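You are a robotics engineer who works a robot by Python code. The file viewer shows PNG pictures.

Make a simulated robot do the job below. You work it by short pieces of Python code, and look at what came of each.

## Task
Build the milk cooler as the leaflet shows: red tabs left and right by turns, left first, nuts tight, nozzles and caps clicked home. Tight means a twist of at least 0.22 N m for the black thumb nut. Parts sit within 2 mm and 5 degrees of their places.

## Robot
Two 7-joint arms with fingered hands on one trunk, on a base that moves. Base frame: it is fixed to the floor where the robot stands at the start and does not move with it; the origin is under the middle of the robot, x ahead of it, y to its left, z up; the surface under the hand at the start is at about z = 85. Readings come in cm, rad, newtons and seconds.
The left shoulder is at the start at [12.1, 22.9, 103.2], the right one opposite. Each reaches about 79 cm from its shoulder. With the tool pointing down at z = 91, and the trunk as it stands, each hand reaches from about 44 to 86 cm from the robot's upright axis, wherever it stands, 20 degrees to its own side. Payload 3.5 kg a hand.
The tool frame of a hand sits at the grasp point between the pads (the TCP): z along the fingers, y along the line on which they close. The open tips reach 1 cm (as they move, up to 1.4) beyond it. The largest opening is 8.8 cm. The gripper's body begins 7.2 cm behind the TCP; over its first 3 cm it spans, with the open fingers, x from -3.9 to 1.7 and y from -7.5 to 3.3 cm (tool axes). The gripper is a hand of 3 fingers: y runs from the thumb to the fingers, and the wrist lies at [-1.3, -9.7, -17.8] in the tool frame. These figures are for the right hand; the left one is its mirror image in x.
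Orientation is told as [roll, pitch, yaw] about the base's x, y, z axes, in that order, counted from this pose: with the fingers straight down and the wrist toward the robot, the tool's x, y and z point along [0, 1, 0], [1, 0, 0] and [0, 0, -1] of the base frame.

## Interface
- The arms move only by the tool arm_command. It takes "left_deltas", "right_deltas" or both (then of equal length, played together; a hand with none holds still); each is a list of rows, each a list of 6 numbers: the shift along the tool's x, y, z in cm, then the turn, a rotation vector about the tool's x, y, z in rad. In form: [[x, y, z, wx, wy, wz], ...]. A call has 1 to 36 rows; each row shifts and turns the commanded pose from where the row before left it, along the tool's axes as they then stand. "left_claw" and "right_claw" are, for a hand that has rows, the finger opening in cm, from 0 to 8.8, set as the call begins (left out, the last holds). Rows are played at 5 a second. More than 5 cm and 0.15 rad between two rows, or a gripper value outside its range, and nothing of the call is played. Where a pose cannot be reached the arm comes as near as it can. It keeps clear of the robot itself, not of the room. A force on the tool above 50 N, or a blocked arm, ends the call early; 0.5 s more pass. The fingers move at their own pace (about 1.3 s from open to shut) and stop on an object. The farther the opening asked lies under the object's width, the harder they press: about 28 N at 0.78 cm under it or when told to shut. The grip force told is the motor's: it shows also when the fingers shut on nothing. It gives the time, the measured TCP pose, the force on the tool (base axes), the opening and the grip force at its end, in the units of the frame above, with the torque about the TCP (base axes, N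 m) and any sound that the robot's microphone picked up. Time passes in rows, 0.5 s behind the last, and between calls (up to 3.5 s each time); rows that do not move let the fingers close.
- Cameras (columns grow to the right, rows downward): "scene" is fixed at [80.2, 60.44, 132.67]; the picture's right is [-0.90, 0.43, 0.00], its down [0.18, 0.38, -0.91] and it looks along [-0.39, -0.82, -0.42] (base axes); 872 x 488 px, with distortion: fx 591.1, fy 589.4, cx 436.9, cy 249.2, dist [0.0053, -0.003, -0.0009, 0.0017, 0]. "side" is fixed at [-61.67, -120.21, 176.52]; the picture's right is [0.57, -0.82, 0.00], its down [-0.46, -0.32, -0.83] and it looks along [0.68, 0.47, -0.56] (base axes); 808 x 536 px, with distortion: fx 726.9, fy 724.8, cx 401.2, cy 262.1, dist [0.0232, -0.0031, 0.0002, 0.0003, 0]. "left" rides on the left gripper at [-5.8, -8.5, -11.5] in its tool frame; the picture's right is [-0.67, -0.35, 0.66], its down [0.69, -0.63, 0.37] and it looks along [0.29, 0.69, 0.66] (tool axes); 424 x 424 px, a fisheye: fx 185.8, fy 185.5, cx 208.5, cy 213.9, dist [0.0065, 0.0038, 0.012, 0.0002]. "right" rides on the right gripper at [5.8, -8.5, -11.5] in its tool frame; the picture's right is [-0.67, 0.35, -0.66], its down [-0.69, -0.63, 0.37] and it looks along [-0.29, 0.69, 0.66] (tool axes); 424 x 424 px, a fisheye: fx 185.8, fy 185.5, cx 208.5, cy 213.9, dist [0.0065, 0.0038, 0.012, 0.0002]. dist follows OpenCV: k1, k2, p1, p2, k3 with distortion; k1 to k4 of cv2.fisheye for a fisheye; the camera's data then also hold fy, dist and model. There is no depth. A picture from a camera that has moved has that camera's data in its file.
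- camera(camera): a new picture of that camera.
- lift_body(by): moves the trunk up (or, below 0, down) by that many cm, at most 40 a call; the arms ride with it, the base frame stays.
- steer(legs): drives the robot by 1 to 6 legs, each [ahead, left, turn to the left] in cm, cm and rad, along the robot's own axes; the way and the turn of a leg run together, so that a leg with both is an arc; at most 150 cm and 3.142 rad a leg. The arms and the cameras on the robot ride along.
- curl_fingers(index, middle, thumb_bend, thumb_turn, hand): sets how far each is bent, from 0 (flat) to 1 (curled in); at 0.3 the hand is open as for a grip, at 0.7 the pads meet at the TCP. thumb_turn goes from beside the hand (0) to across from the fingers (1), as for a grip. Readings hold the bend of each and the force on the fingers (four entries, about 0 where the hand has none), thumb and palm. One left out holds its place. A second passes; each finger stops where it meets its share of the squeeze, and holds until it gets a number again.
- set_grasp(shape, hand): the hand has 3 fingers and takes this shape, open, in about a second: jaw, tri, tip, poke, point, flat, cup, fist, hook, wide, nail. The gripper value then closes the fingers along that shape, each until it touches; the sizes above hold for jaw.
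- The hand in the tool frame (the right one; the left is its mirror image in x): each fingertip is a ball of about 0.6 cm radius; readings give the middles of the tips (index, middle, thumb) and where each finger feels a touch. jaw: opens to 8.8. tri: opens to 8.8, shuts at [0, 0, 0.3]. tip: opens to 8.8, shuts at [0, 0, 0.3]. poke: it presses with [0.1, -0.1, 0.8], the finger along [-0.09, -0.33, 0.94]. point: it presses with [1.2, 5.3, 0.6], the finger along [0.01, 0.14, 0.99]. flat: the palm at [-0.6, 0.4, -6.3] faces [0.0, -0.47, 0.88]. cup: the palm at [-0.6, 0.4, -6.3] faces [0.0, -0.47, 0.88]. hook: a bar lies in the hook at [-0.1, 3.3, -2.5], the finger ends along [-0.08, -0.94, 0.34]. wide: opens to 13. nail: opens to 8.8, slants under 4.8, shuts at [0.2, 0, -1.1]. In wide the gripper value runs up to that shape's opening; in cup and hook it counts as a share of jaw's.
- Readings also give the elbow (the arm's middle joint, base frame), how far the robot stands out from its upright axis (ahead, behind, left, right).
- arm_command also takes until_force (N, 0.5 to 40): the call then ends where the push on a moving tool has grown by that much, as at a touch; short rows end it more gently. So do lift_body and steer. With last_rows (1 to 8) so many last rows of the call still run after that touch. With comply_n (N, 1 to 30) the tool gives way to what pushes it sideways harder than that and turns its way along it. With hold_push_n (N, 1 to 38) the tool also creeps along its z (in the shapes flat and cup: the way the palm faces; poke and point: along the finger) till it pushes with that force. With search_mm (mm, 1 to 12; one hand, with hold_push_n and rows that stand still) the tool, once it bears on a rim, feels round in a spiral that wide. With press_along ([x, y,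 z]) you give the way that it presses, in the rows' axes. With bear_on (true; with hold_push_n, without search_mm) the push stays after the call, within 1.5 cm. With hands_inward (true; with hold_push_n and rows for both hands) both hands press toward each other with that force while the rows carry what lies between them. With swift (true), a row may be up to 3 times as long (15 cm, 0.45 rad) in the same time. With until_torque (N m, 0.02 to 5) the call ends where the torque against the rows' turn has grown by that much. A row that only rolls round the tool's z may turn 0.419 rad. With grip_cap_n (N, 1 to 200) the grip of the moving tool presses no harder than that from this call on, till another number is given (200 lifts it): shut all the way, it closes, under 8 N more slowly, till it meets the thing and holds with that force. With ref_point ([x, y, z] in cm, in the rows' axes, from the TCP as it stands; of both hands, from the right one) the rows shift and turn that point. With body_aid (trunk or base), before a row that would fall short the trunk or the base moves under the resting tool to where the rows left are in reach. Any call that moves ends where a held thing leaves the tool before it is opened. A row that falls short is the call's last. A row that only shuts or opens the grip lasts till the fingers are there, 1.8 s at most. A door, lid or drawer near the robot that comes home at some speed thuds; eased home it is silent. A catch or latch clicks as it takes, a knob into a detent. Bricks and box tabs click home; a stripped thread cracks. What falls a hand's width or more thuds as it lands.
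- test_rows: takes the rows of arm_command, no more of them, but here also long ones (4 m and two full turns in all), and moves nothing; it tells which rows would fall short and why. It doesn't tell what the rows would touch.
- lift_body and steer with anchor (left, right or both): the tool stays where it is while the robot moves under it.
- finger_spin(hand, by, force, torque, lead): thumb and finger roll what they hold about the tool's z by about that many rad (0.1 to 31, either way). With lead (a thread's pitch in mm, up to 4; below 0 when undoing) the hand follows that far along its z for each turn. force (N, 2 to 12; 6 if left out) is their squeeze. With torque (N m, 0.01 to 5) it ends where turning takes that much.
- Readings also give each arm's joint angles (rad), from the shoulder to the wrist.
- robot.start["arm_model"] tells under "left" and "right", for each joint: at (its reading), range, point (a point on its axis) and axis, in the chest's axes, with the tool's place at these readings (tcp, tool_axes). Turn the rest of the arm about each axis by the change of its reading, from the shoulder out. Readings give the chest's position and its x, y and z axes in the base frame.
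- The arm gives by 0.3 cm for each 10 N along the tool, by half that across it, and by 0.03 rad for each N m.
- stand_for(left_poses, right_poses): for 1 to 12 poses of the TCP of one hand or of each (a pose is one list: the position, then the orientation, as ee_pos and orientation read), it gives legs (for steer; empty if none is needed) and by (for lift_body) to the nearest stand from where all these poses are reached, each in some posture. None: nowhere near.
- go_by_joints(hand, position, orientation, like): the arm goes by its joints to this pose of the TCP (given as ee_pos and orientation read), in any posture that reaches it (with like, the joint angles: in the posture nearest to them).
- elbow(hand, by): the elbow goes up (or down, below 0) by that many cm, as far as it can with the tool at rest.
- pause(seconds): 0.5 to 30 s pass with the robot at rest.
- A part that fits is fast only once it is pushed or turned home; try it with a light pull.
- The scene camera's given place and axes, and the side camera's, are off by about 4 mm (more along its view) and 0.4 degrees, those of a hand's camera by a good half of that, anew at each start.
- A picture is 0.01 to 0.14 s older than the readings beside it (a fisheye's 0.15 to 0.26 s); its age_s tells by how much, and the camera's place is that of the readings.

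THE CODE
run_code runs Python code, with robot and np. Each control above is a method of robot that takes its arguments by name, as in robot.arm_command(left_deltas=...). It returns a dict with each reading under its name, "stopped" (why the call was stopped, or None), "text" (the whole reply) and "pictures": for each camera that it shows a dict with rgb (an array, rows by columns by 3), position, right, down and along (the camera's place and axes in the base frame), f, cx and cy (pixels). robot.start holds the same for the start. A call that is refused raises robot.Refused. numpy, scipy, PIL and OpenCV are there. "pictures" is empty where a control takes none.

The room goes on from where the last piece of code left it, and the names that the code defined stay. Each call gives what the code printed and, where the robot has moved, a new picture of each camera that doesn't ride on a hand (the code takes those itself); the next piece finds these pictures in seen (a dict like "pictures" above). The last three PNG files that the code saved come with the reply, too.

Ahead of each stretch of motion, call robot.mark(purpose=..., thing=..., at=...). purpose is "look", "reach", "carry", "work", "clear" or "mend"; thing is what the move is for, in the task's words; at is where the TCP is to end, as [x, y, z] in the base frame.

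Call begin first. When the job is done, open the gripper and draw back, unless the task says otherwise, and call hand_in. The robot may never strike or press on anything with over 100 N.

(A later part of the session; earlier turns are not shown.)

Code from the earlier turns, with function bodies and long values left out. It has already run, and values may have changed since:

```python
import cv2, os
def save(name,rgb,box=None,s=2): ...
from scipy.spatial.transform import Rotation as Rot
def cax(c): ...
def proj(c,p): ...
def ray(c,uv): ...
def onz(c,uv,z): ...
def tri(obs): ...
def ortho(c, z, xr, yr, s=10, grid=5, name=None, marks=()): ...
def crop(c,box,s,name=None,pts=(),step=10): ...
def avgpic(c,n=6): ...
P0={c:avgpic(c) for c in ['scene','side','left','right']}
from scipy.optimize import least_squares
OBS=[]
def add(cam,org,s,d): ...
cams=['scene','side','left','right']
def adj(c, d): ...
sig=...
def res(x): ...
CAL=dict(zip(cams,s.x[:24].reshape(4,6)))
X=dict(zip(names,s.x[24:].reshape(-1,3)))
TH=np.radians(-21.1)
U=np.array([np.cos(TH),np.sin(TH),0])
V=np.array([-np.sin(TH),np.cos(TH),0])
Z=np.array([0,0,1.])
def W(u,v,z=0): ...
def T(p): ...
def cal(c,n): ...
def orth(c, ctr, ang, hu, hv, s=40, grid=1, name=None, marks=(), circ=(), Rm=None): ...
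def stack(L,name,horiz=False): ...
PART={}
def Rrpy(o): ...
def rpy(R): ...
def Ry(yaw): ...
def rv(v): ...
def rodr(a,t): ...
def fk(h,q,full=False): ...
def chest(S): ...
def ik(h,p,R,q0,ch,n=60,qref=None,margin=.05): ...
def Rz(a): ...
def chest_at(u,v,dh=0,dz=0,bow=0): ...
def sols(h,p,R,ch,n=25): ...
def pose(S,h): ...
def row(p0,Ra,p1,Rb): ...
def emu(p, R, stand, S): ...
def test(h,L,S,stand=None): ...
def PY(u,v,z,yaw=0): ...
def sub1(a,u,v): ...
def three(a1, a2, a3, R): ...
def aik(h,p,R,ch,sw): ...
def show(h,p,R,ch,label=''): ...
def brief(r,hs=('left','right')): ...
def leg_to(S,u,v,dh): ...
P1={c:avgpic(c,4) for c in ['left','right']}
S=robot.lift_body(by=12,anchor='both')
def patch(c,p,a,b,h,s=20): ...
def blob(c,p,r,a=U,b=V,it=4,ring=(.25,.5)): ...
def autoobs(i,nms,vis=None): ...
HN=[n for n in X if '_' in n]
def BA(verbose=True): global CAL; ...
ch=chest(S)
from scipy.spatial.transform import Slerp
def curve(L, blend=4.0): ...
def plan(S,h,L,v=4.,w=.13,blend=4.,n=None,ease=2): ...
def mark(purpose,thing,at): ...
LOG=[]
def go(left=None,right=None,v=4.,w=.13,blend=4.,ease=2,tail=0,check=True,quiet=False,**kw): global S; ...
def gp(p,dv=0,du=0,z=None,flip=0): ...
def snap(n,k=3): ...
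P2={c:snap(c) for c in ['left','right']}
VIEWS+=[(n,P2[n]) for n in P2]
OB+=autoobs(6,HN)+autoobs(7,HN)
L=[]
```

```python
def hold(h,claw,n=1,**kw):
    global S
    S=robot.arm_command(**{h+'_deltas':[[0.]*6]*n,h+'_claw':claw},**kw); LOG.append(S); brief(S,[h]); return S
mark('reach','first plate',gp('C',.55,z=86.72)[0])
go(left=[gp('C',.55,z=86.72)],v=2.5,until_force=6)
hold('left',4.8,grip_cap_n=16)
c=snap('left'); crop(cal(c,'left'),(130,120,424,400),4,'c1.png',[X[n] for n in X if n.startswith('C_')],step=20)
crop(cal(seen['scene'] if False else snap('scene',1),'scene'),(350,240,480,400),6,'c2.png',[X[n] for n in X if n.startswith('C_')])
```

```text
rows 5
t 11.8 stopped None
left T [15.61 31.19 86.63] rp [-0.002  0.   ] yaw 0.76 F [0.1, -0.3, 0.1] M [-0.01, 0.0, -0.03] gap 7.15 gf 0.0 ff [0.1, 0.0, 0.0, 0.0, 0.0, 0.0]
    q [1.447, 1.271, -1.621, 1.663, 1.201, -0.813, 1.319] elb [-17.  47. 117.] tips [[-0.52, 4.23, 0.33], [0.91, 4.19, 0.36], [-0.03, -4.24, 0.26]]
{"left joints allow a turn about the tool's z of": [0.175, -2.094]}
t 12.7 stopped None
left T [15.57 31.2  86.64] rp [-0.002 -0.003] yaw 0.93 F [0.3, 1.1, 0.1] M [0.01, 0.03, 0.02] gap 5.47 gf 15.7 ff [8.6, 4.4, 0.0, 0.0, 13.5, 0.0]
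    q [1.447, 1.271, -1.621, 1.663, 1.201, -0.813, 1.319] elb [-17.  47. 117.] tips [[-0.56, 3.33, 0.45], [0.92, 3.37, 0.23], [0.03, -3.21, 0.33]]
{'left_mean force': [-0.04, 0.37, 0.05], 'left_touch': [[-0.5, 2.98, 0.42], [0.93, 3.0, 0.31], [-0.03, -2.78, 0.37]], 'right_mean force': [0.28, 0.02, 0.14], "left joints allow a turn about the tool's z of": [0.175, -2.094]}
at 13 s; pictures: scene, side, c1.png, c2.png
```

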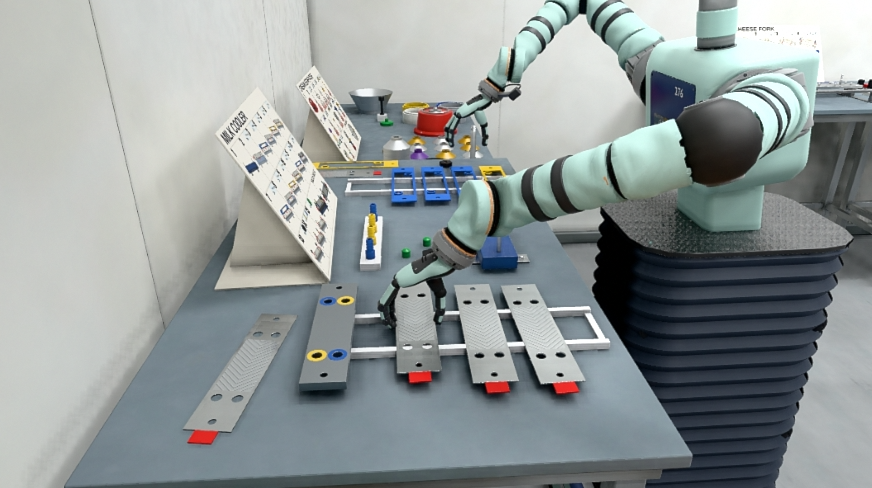

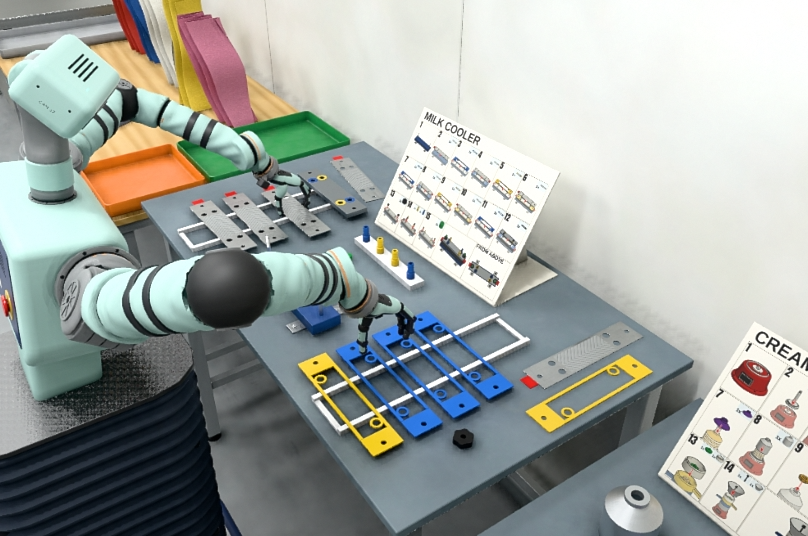

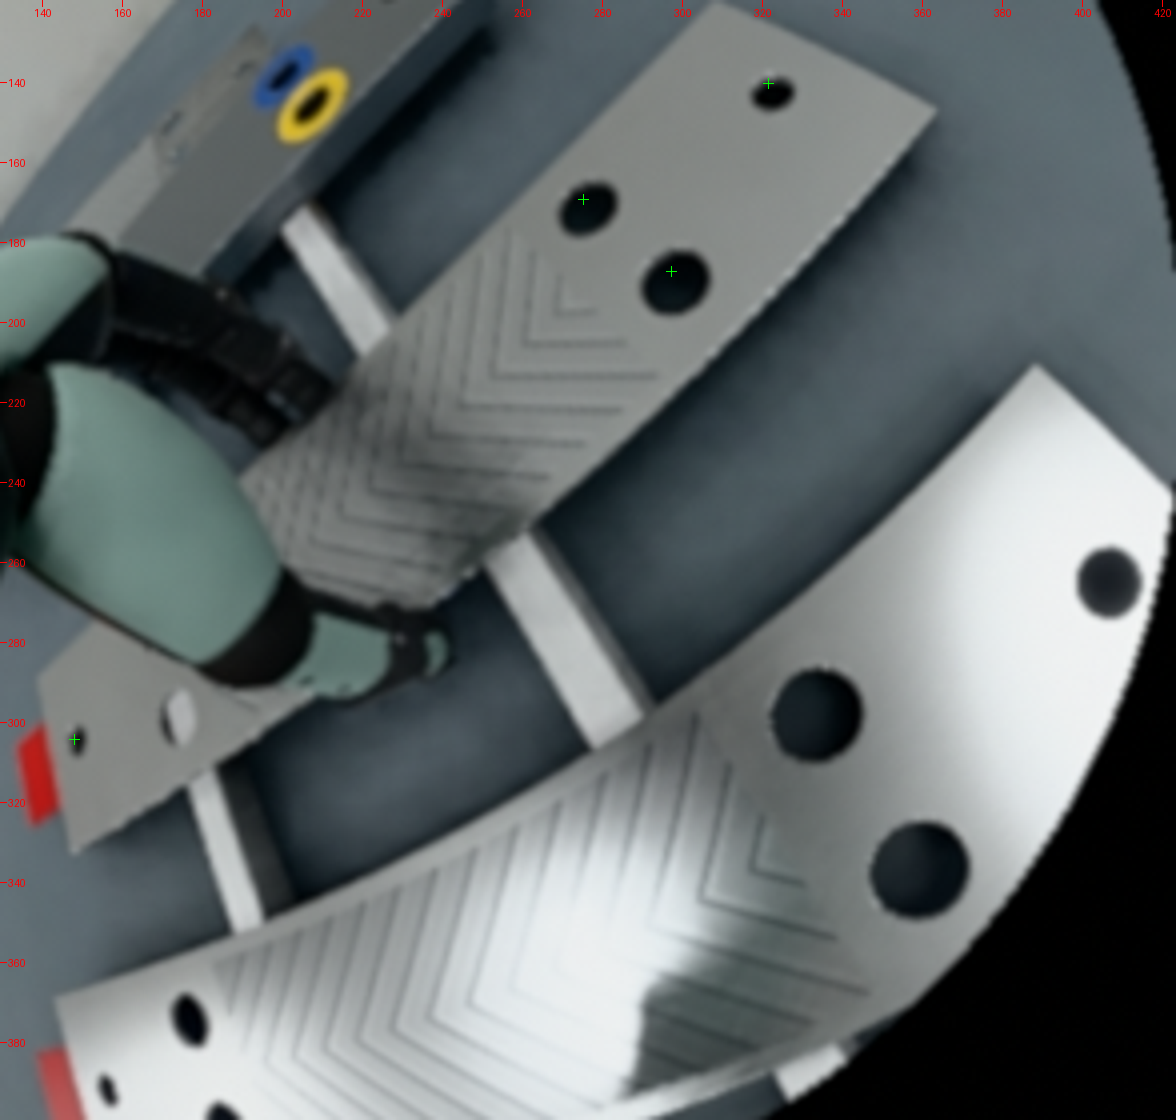

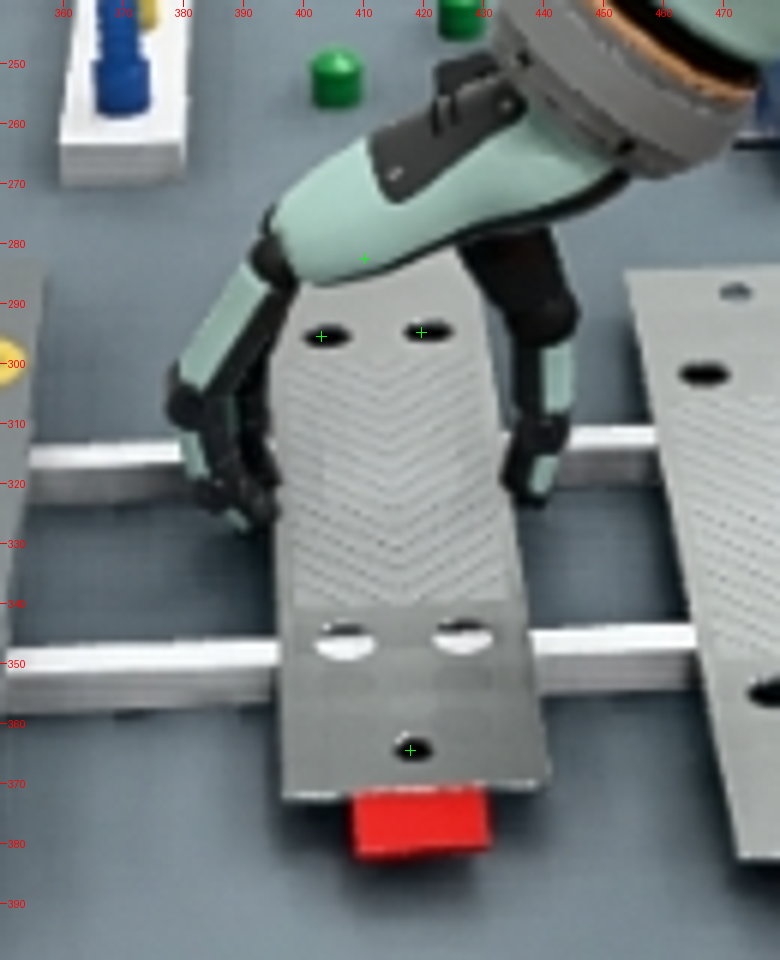

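```python
Pc1=c; Sc1=S
mark('carry','first plate',W(-.1,.55,96.3))
p,R=pose(S,'left')
go(left=[(p+10.5*Z,R),PY(-.1,3,98.5),PY(-.1,.55,96.3)],v=3.5,blend=[6,3])
Q={n:snap(n) for n in cams}
crop(cal(Q['left'],'left'),(110,100,424,400),4,'c1.png',step=20)
crop(cal(Q['right'],'right'),(0,20,140,190),6,'c2.png')
stack([crop(Q['scene'],(440,150,560,280),7),crop(Q['side'],(230,200,360,340),6)],'c3.png',True)
```

```text
rows 15
t 14.0 stopped stopped in row 5 (left hand): the held thing left the tool; the commanded pose is now the measured one
left T [15.37 30.72 93.37] rp [-0.004 -0.001] yaw 0.76 F [0.1, 0.1, 0.2] M [-0.03, -0.02, -0.03] gap 4.65 gf 0.1 ff [0.0, 0.0, 0.0, 0.1, 0.0, 0.1]
    q [1.581, 1.344, -1.611, 1.733, 1.386, -0.929, 1.26] elb [-18.  47. 120.] tips [[-0.52, 3.02, 0.32], [0.88, 2.89, 0.25], [0.12, -3.0, 0.3]]
{"left joints allow a turn about the tool's z of": [1.92, -2.094], 'stopped in row 5 (left hand)': 'the held thing left the tool; the commanded pose is now the measured one'}
at 14 s; pictures: scene, side, c1.png, c2.png, c3.png
```

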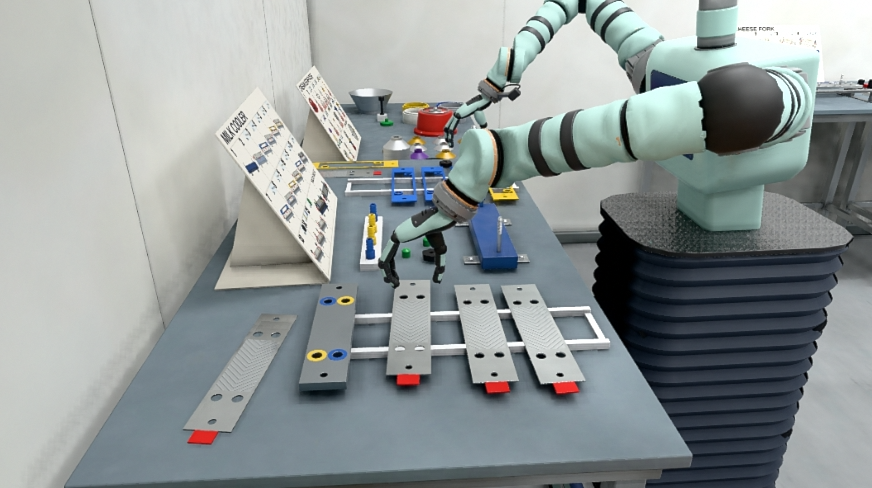

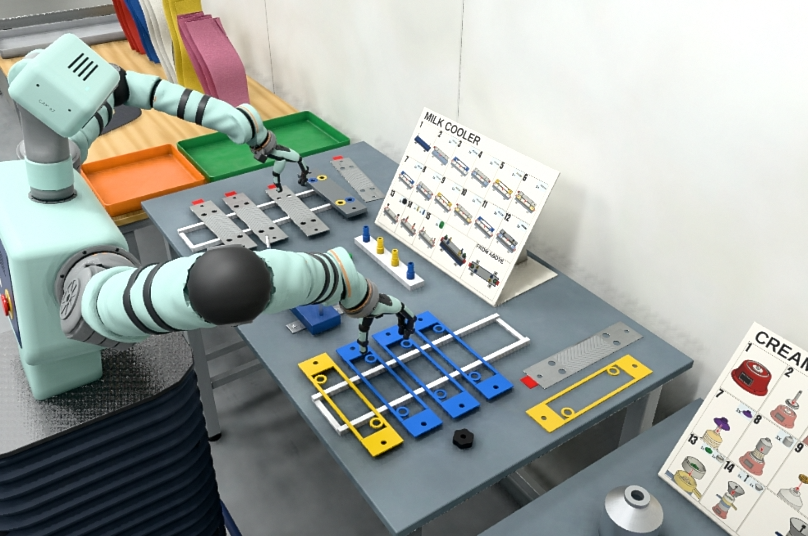

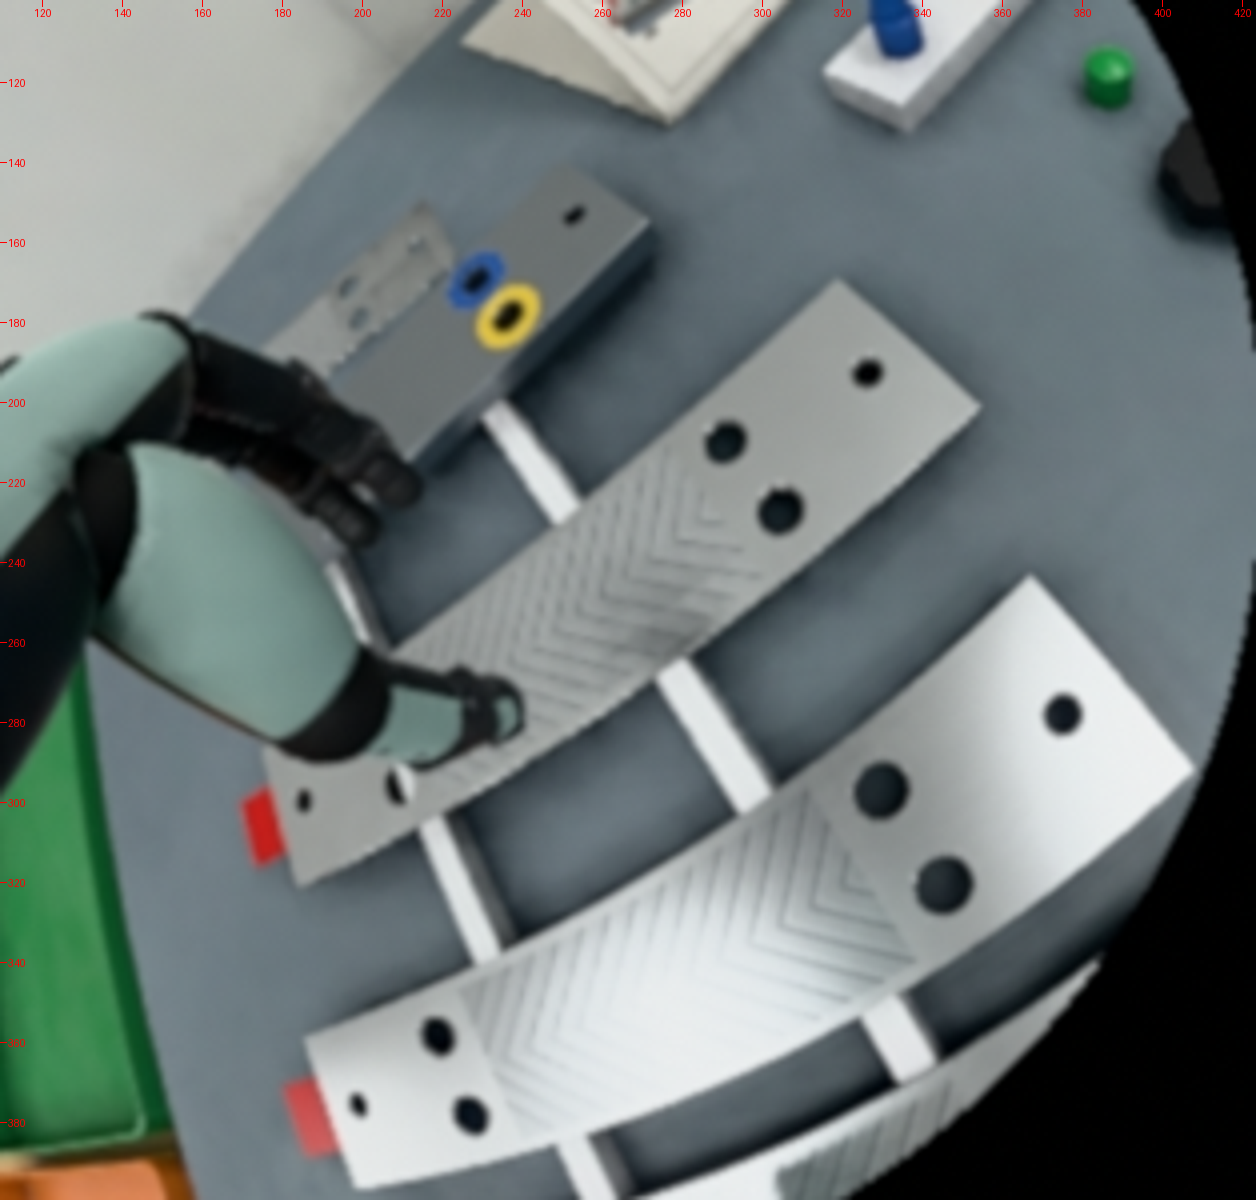

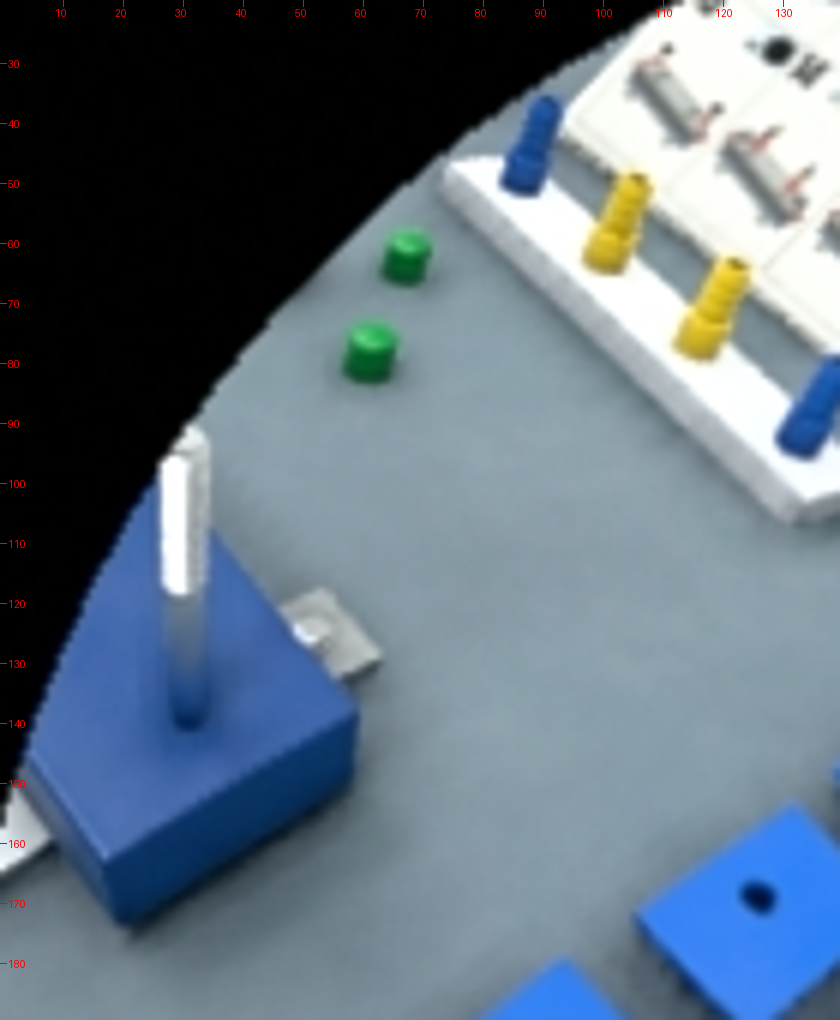

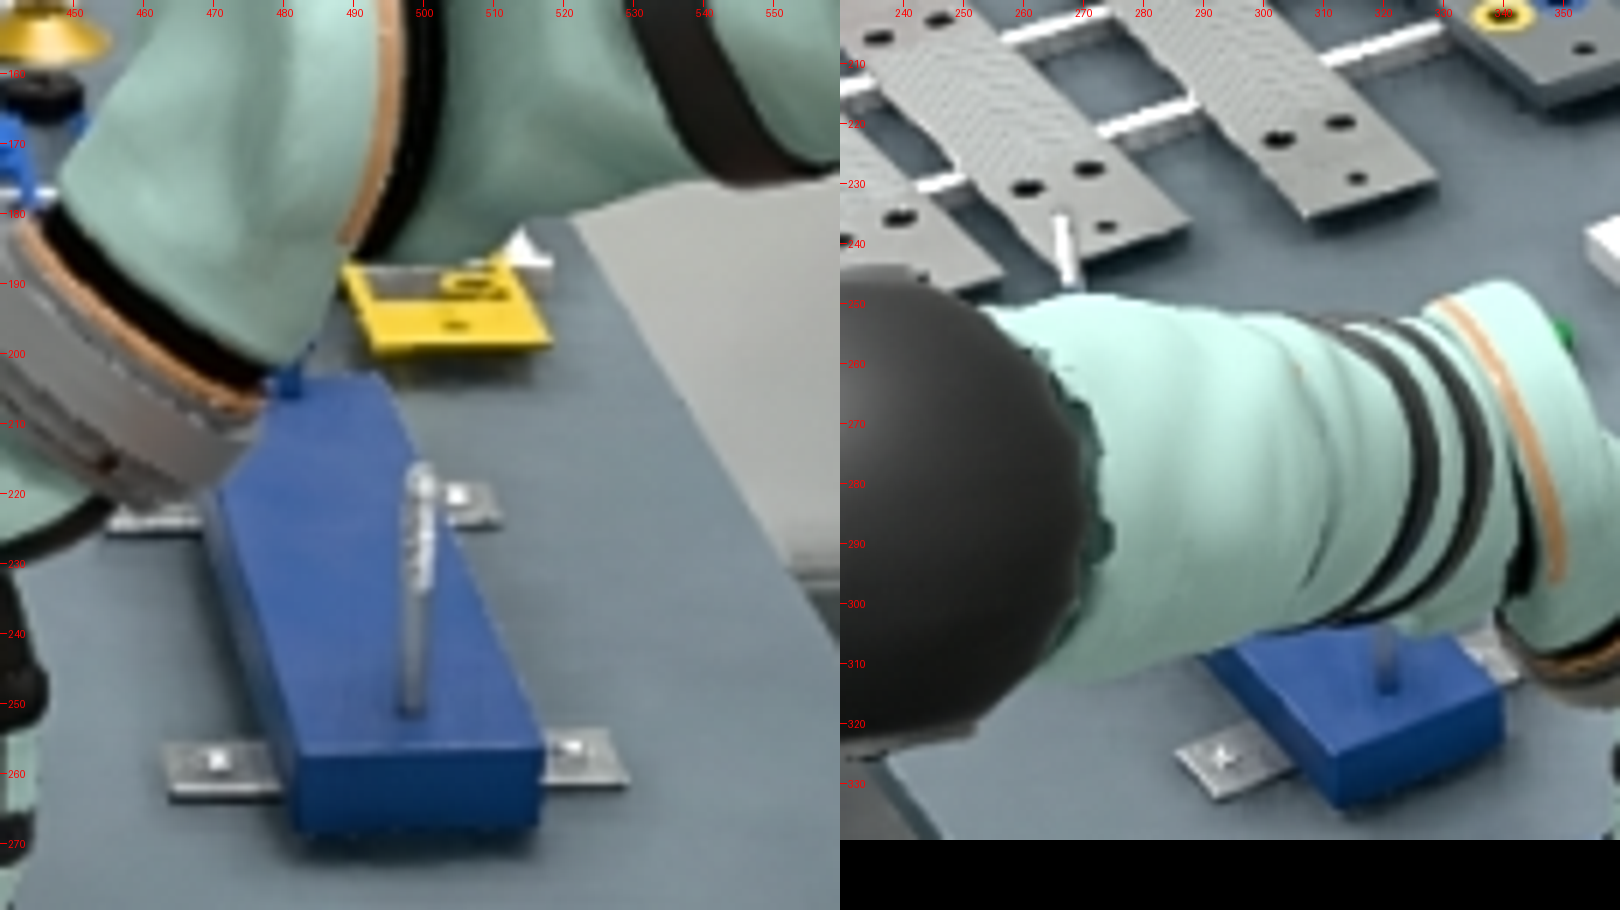

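```python
FE={'L':(0,1,0),'R':(0,-1,0),'Lf':(1,1,1),'Ln':(-1,1,1),'Rf':(1,-1,1),'Rn':(-1,-1,1)}
DIM=np.array([11.46,7.17,1.34])
def feat(f,dim=None):
    d=DIM if dim is None else dim; a,b,k=FE[f]; return np.array([a*d[2],b*(d[1] if k else d[0]),0.])
def frad(f): return .68 if FE[f][2] else .46
INST={p:np.r_[PART[p][0],PART[p][1]] for p in PART}   # x,y,z,yaw
def fw(inst,f,dim=None): return inst[:3]+Rz(inst[3])@feat(f,dim)
OB2=[]; FREE={}
for o in OB:
    if '_' in o[1]: p,f=o[1].split('_'); OB2.append((o[0],p,f,o[2],o[3]))
    else: OB2.append((o[0],o[1],None,o[2],o[3])); FREE[o[1]]=X[o[1]].copy()
def auto(i,parts,tol=.45,feats=None,quiet=False):
    n0,c=VIEWS[i]; c=cal(c,n0); out=[]
    for p in parts:
        for f in (feats or (['L','R'] if p[0] in 'GY' else FE)):
            x=fw(INST[p],f); q=blob(c,x,frad(f))
            if q is not None and q[1]>5*q[2] and q[1]>50 and np.linalg.norm(q[4]-x)<tol and abs(q[3]-frad(f))<.17:
                out.append((i,p,f,q[0],.15))
    if not quiet: print(n0,[o[1]+'_'+o[2] for o in out])
    return out
PRI=[]  # functions of (inst dict, free dict) -> residual list
def BA2(show=None):
    global CAL,DIM
    ins=[p for p in INST if any(o[1]==p for o in OB2)]; fr=[n for n in FREE if any(o[1]==n for o in OB2)]; nv=len(VIEWS)
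    byv=[[o for o in OB2 if o[0]==i] for i in range(nv)]; allk=sorted(set((o[1],o[2] or '') for o in OB2))
    idx=[[allk.index((o[1],o[2] or '')) for o in b] for b in byv]; uv=[np.array([o[3] for o in b]) for b in byv]; sg=[np.array([o[4] for o in b])[:,None] for b in byv]
    isf=np.array([k[1]=='' for k in allk]); ii=np.array([fr.index(k[0]) if k[1]=='' else ins.index(k[0]) for k in allk]); fe=np.array([FE[k[1]] if k[1] else (0,0,0) for k in allk])
    o1=24+6*nv; o2=o1+4*len(ins); o3=o2+3*len(fr)
    nsig=np.array([[.025,.025,.025,.001,.001,.001] if n in('left','right') else [1e-3]*3+[1e-5]*3 for n,c in VIEWS]); csig=np.array([sig[c] for c in cams])
    def res(x):
        D=x[:24].reshape(4,6); N=x[24:o1].reshape(nv,6); I=x[o1:o2].reshape(-1,4); F=x[o2:o3].reshape(-1,3); d=x[o3:]
        Xx=np.zeros((len(allk),3)); Xx[isf]=F[ii[isf]]; J=I[ii[~isf]]; e=fe[~isf]; a=e[:,0]*d[2]; b=e[:,1]*np.where(e[:,2],d[1],d[0])
        Xx[~isf]=J[:,:3]+np.c_[a*np.cos(J[:,3])-b*np.sin(J[:,3]),a*np.sin(J[:,3])+b*np.cos(J[:,3]),0*a]
        r=[(D/csig).ravel(),(N/nsig).ravel()]
        for i,(n,c) in enumerate(VIEWS):
            if len(idx[i]): r.append(((proj(adj(c,D[cams.index(n)]+N[i]),Xx[idx[i]])-uv[i])/sg[i]).ravel())
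        Id=dict(zip(ins,I)); Fd=dict(zip(fr,F))
        for f in PRI: r.append(np.atleast_1d(f(Id,Fd,d)))
        return np.concatenate(r)
    x0=np.r_[np.concatenate([CAL[c] for c in cams]),np.zeros(6*nv),np.concatenate([INST[p] for p in ins]),np.concatenate([FREE[n] for n in fr]),DIM]
    s=least_squares(res,x0,loss='soft_l1',f_scale=2,x_scale='jac',max_nfev=15); x=s.x
    CAL=dict(zip(cams,x[:24].reshape(4,6))); INST.update(zip(ins,x[o1:o2].reshape(-1,4))); FREE.update(zip(fr,x[o2:o3].reshape(-1,3))); DIM=x[o3:]
    for p in ins:
        PART[p]=(INST[p][:3].copy(),INST[p][3])
        if show is None or p in show: print(p,T(INST[p][:3]),round(np.degrees(INST[p][3]-TH),2))
    sd=np.sqrt(np.diag(np.linalg.inv(s.jac.T@s.jac)))
    print('rms',np.sqrt(np.mean(s.fun**2)).round(2),DIM,'view shifts',np.abs(x[24:o1].reshape(nv,6)[:,:3]).max().round(3))
    for k,c in enumerate(cams): print(c,CAL[c][:3],CAL[c][3:]*1000,'+-',sd[6*k:6*k+3])
    return s
def view(n,c): VIEWS.append((n,c)); return len(VIEWS)-1
# plate C while pinched (before the lift)
i=view('left',Pc1); INST['Ch']=INST['C']+np.r_[-.12*U-.2*Z,0]
OB2+=auto(i,['B','T'],feats=['R','Rf','Rn','L','Lf'])+auto(i,['Ch'],feats=['L','R','Rf','Rn'])
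p_,R_=pose(Sc1,'left')
def mk_touch(name,p_,R_,y,z):
    def f(I,F,d):
        q=R_.T@(I[name][:3]-p_); q=q-q[0]*np.array([1,0,0]); return [(q[1]-y)/.04,(q[2]-z)/.05]
    return f
PRI.append(mk_touch('Ch',p_,R_,.105,.365))
PRI.append(lambda I,F,d:[(I[p][2]-I['C'][2])/.01 for p in ('A','B','Ch')]+[(I[p][2]-I['G1'][2])/.01 for p in ('G2','G3','Y1')]+[(I['D'][2]-I['E'][2])/.02])
# plate C after the slip
cc=cal(Q['left'],'left'); a=onz(cc,np.array([110,100])+np.array([304,801])/4-.5,86.45); b=onz(cc,np.array([110,100])+np.array([868,373])/4-.5,86.45)
INST['C2']=np.r_[(a+b)/2,np.arctan2(-(a-b)[0],(a-b)[1])]
i=view('left',Q['left']); OB2+=auto(i,['B','T'],feats=['R','Rf','Rn','L','Lf'])+auto(i,['C2'],feats=['L','R','Rf','Rn'])
i=view('scene',Q['scene']); OB2+=auto(i,['C2'],feats=['L','Rf','Rn'])
i=view('side',Q['side']); OB2+=auto(i,['C2'],feats=['L','R','Rf','Rn'])+auto(i,['T'])
s=BA2()
```

```text
left ['B_Rf', 'B_L', 'B_Lf', 'T_R', 'T_Rf', 'T_Rn']
left ['Ch_L', 'Ch_R', 'Ch_Rf', 'Ch_Rn']
left ['B_Rf', 'T_R', 'T_Rf', 'T_Rn']
left ['C2_L', 'C2_R', 'C2_Rf', 'C2_Rn']
scene ['C2_L', 'C2_Rf', 'C2_Rn']
side ['C2_R', 'C2_Rf', 'C2_Rn']
side ['T_R', 'T_Lf', 'T_Ln', 'T_Rf', 'T_Rn']
A [-2.143 33.988 86.378] 1.85
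B [ 5.843 33.36  86.379] -0.05
C [15.665 30.667 86.376] 0.96
D [38.281 38.767 85.314] -8.6
E [ 37.001 -46.264  85.303] 89.99
T [27.383 33.382 87.399] -0.07
G1 [  0.68  -33.501  86.508] -0.09
G2 [  8.5   -33.7    86.507] -0.03
G3 [ 16.24  -33.48   86.508] -0.07
Y1 [ -7.031 -33.193  86.507] -0.06
Y2 [ 30.438 -54.137  85.357] 90.82
Ch [15.531 30.688 86.364] 0.72
C2 [16.142 31.084 86.367] -2.95
rms 1.31 [11.475  7.194  1.343] view shifts 0.616
scene [-0.095 -0.044  0.057] [-0.145 -5.037 -1.857] +- [0.132 0.084 0.145]
side [-0.044  0.247  0.456] [-2.063  0.183 -2.446] +- [0.158 0.132 0.171]
left [ 0.109  0.076 -0.002] [-4.812  0.761 -1.038] +- [0.088 0.093 0.08 ]
right [ 0.259  0.121 -0.049] [-0.348 -2.372 -0.935] +- [0.092 0.096 0.083]
at 14 s; pictures: none, as the robot has not moved
```

```python
c=snap('left'); print(c['position'],Q['left']['position'],c['age_s'],np.abs(c['rgb'].astype(float)-Q['left']['rgb']).mean())
r=robot.camera(camera='left'); print(r.keys(), r['text'])
x=s.x; print(np.round(x[24:24+6*len(VIEWS)].reshape(-1,6)[:,:3],3))
stack([crop(c,(260,150,400,300),5),crop(Q['left'],(260,150,400,300),5)],'c1.png',True)
```

```text
[ 41.47 -11.9  104.73] [ 41.47 -11.9  104.73] 0.218 5.7733883647798745
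dict_keys(['stopped', 'text', 'taken', 'pictures']) taken
[[ 0.    -0.     0.   ]
 [-0.    -0.    -0.   ]
 [ 0.008  0.01   0.051]
 [ 0.009  0.041  0.005]
 [ 0.028 -0.012 -0.029]
 [-0.011  0.015 -0.034]
 [ 0.001  0.043  0.114]
 [ 0.005 -0.1    0.027]
 [-0.014 -0.009 -0.002]
 [-0.019 -0.026 -0.616]
 [-0.     0.    -0.   ]
 [ 0.     0.     0.   ]]
at 14 s; pictures: c1.png
```

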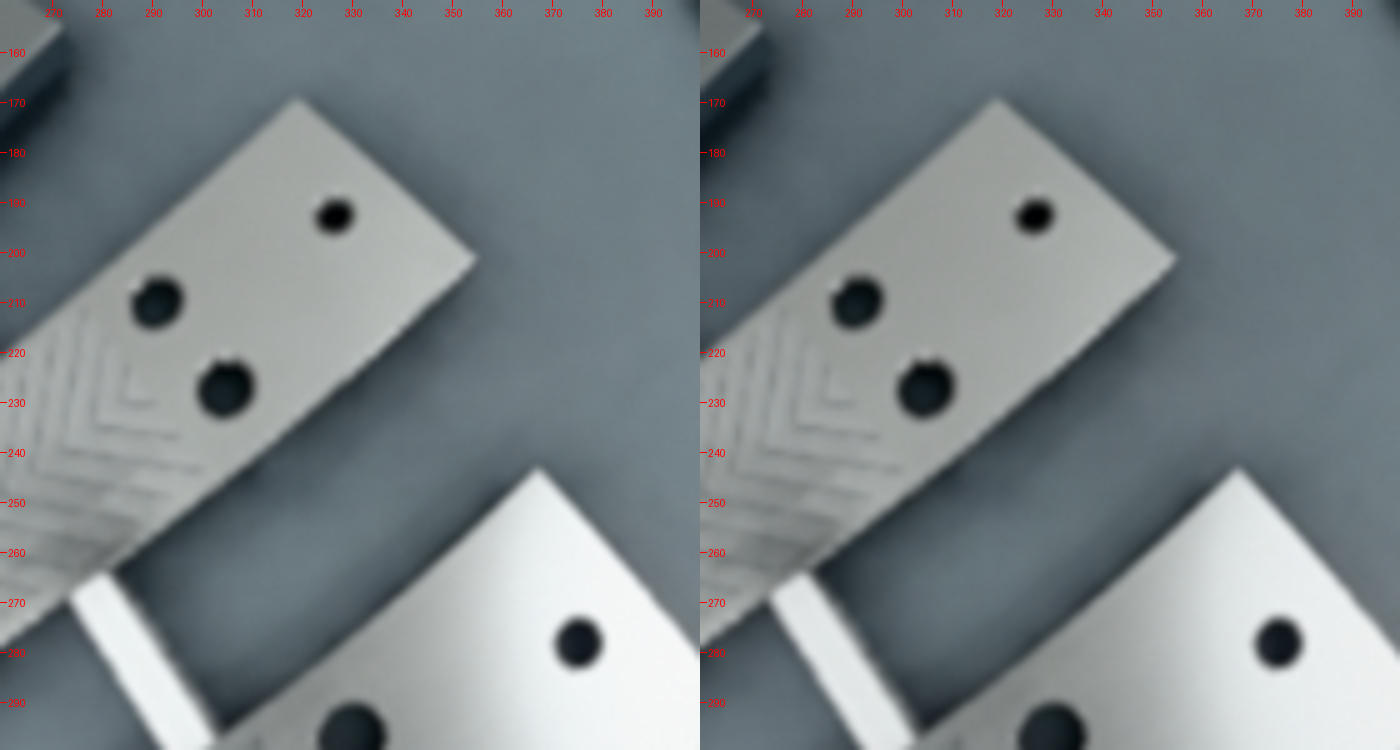

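```python
import inspect
LOOSE={9:.6,6:.1,7:.1}
def BA2(show=None):
    global CAL,DIM
    ins=[p for p in INST if any(o[1]==p for o in OB2)]; fr=[n for n in FREE if any(o[1]==n for o in OB2)]; nv=len(VIEWS)
    byv=[[o for o in OB2 if o[0]==i] for i in range(nv)]; allk=sorted(set((o[1],o[2] or '') for o in OB2))
    idx=[[allk.index((o[1],o[2] or '')) for o in b] for b in byv]; uv=[np.array([o[3] for o in b]) for b in byv]; sg=[np.array([o[4] for o in b])[:,None] for b in byv]
    isf=np.array([k[1]=='' for k in allk]); ii=np.array([fr.index(k[0]) if k[1]=='' else ins.index(k[0]) for k in allk]); fe=np.array([FE[k[1]] if k[1] else (0,0,0) for k in allk])
    o1=24+6*nv; o2=o1+4*len(ins); o3=o2+3*len(fr)
    nsig=np.array([[LOOSE.get(i,.03)]*3+[.003 if i in LOOSE else .0012]*3 if n in('left','right') else [1e-3]*3+[1e-5]*3 for i,(n,c) in enumerate(VIEWS)]); csig=np.array([sig[c] for c in cams])
    def res(x):
        D=x[:24].reshape(4,6); N=x[24:o1].reshape(nv,6); I=x[o1:o2].reshape(-1,4); F=x[o2:o3].reshape(-1,3); d=x[o3:]
        Xx=np.zeros((len(allk),3)); Xx[isf]=F[ii[isf]]; J=I[ii[~isf]]; e=fe[~isf]; a=e[:,0]*d[2]; b=e[:,1]*np.where(e[:,2],d[1],d[0])
        Xx[~isf]=J[:,:3]+np.c_[a*np.cos(J[:,3])-b*np.sin(J[:,3]),a*np.sin(J[:,3])+b*np.cos(J[:,3]),0*a]
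        r=[(D/csig).ravel(),(N/nsig).ravel()]
        for i,(n,c) in enumerate(VIEWS):
            if len(idx[i]): r.append(((proj(adj(c,D[cams.index(n)]+N[i]),Xx[idx[i]])-uv[i])/sg[i]).ravel())
        Id=dict(zip(ins,I)); Fd=dict(zip(fr,F))
        for f in PRI: r.append(np.atleast_1d(f(Id,Fd,d)))
        return np.concatenate(r)
    x0=np.r_[np.concatenate([CAL[c] for c in cams]),np.zeros(6*nv),np.concatenate([INST[p] for p in ins]),np.concatenate([FREE[n] for n in fr]),DIM]
    s=least_squares(res,x0,loss='soft_l1',f_scale=2,x_scale='jac',max_nfev=15); x=s.x
    CAL=dict(zip(cams,x[:24].reshape(4,6))); INST.update(zip(ins,x[o1:o2].reshape(-1,4))); FREE.update(zip(fr,x[o2:o3].reshape(-1,3))); DIM=x[o3:]
    for p in ins:
        PART[p]=(INST[p][:3].copy(),INST[p][3])
        if show is None or p in show: print(p,T(INST[p][:3]),round(np.degrees(INST[p][3]-TH),2))
    sd=np.sqrt(np.diag(np.linalg.inv(s.jac.T@s.jac))); s.N=x[24:o1].reshape(nv,6)
    print('rms',np.sqrt(np.mean(s.fun**2)).round(2),DIM,'view shifts',np.linalg.norm(s.N[:,:3],axis=1).round(2))
    for k,c in enumerate(cams): print(c,CAL[c][:3],CAL[c][3:]*1000,'+-',sd[6*k:6*k+3])
    return s
s=BA2()
def go(left=None,right=None,v=4.,w=.13,blend=4.,ease=2,tail=0,check=True,quiet=False,**kw):
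    global S
    D={h:L for h,L in (('left',left),('right',right)) if L is not None}
    n=max(len(plan(S,h,L,v,w,blend,ease=ease)) for h,L in D.items())
    rows={h+'_deltas':plan(S,h,L,v,w,blend,n,ease)+[[0.]*6]*tail for h,L in D.items()}
    if check:
        t=robot.test_rows(**rows)['text']
        if 'would fall short: row' in t: print('NOT MOVED:',t); raise RuntimeError('short')
    S=robot.arm_command(**rows,**kw); LOG.append(S)
    if not quiet: print('rows',n); brief(S,list(D))
    if S['stopped'] and 'until_force' not in kw and 'until_torque' not in kw: raise RuntimeError(S['stopped'])
    return S
mark('mend','first plate',gp('C2',.5,z=86.0)[0])
go(left=[gp('C2',.5,z=90),gp('C2',.5,z=85.95)],v=2,blend=2,left_claw=7.2,until_force=3,tail=1)
```

```text
A [-1.996 33.974 86.295] 1.86
B [ 5.987 33.346 86.294] -0.04
C [15.811 30.656 86.293] 0.98
D [38.426 38.763 85.24 ] -8.58
E [ 37.168 -46.272  85.229] 90.0
T [27.53  33.375 87.323] -0.05
G1 [  0.846 -33.515  86.427] -0.07
G2 [  8.663 -33.713  86.426] -0.02
G3 [ 16.404 -33.492  86.427] -0.05
Y1 [ -6.865 -33.21   86.425] -0.05
Y2 [ 30.608 -54.146  85.28 ] 90.83
Ch [15.672 30.676 86.286] 0.75
C2 [16.287 31.072 86.295] -2.93
rms 0.7 [11.476  7.193  1.342] view shifts [0.   0.   0.04 0.03 0.05 0.03 0.13 0.24 0.03 0.67 0.   0.  ]
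scene [-0.214  0.03   0.093] [-0.127 -5.355 -1.769] +- [0.115 0.074 0.156]
side [0.114 0.279 0.564] [-1.982  0.037 -2.708] +- [0.168 0.13  0.189]
left [ 0.141 -0.006  0.154] [-4.963  1.072 -1.205] +- [0.088 0.082 0.064]
right [0.271 0.16  0.09 ] [ 0.134 -2.164 -0.656] +- [0.084 0.103 0.068]
rows 6
t 17.5 stopped None
left T [16.38 31.54 85.88] rp [-0.003 -0.003] yaw -2.68 F [0.3, 0.4, 0.8] M [-0.02, -0.06, -0.01] gap 7.41 gf 0.1 ff [0.0, 0.6, 0.1, 0.0, 0.0, 0.0]
    q [1.421, 1.251, -1.607, 1.597, 1.243, -0.74, 1.166] elb [-16.  46. 117.] tips [[-0.46, 4.11, 0.3], [0.83, 4.14, 0.33], [0.16, -4.25, 0.3]]
{'left_touch': [None, [0.82, 4.27, 0.96], None], "left joints allow a turn about the tool's z of": [0.175, -1.745]}
at 17 s; pictures: scene, side
```

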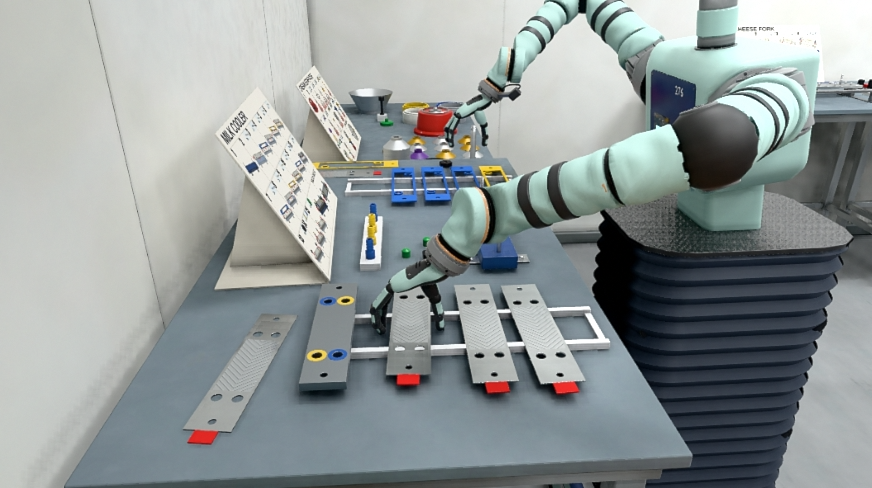

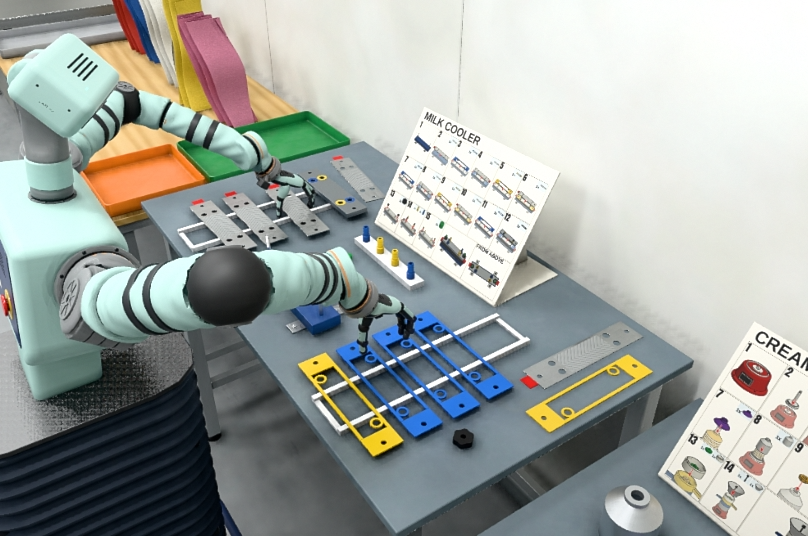

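```python
hold('left',3.5,n=2,grip_cap_n=14)
c=snap('left'); crop(cal(c,'left'),(130,120,424,400),4,'c1.png',[fw(INST['C2'],f) for f in FE],step=20)
crop(cal(snap('scene',1),'scene'),(350,240,480,400),6,'c2.png',[fw(INST['C2'],f) for f in FE])
```

```text
t 19.0 stopped None
left T [16.19 31.57 85.95] rp [-0.003 -0.001] yaw -2.68 F [-0.5, -0.1, 1.2] M [-0.01, 0.07, 0.0] gap 4.26 gf 13.7 ff [12.6, 2.1, 0.1, 0.0, 16.3, 0.0]
    q [1.421, 1.251, -1.609, 1.597, 1.248, -0.742, 1.162] elb [-16.  46. 117.] tips [[-0.55, 2.77, 0.32], [0.92, 2.28, 0.34], [0.0, -3.03, 0.26]]
{'left_mean force': [0.2, -0.24, 0.74], 'left_touch': [[-0.57, 2.95, -0.74], [0.82, 2.98, -0.97], [-0.03, -2.81, -0.29]], 'right_mean force': [-0.05, 0.01, -0.33], "left joints allow a turn about the tool's z of": [0.175, -1.745]}
at 19 s; pictures: scene, side, c1.png, c2.png
```

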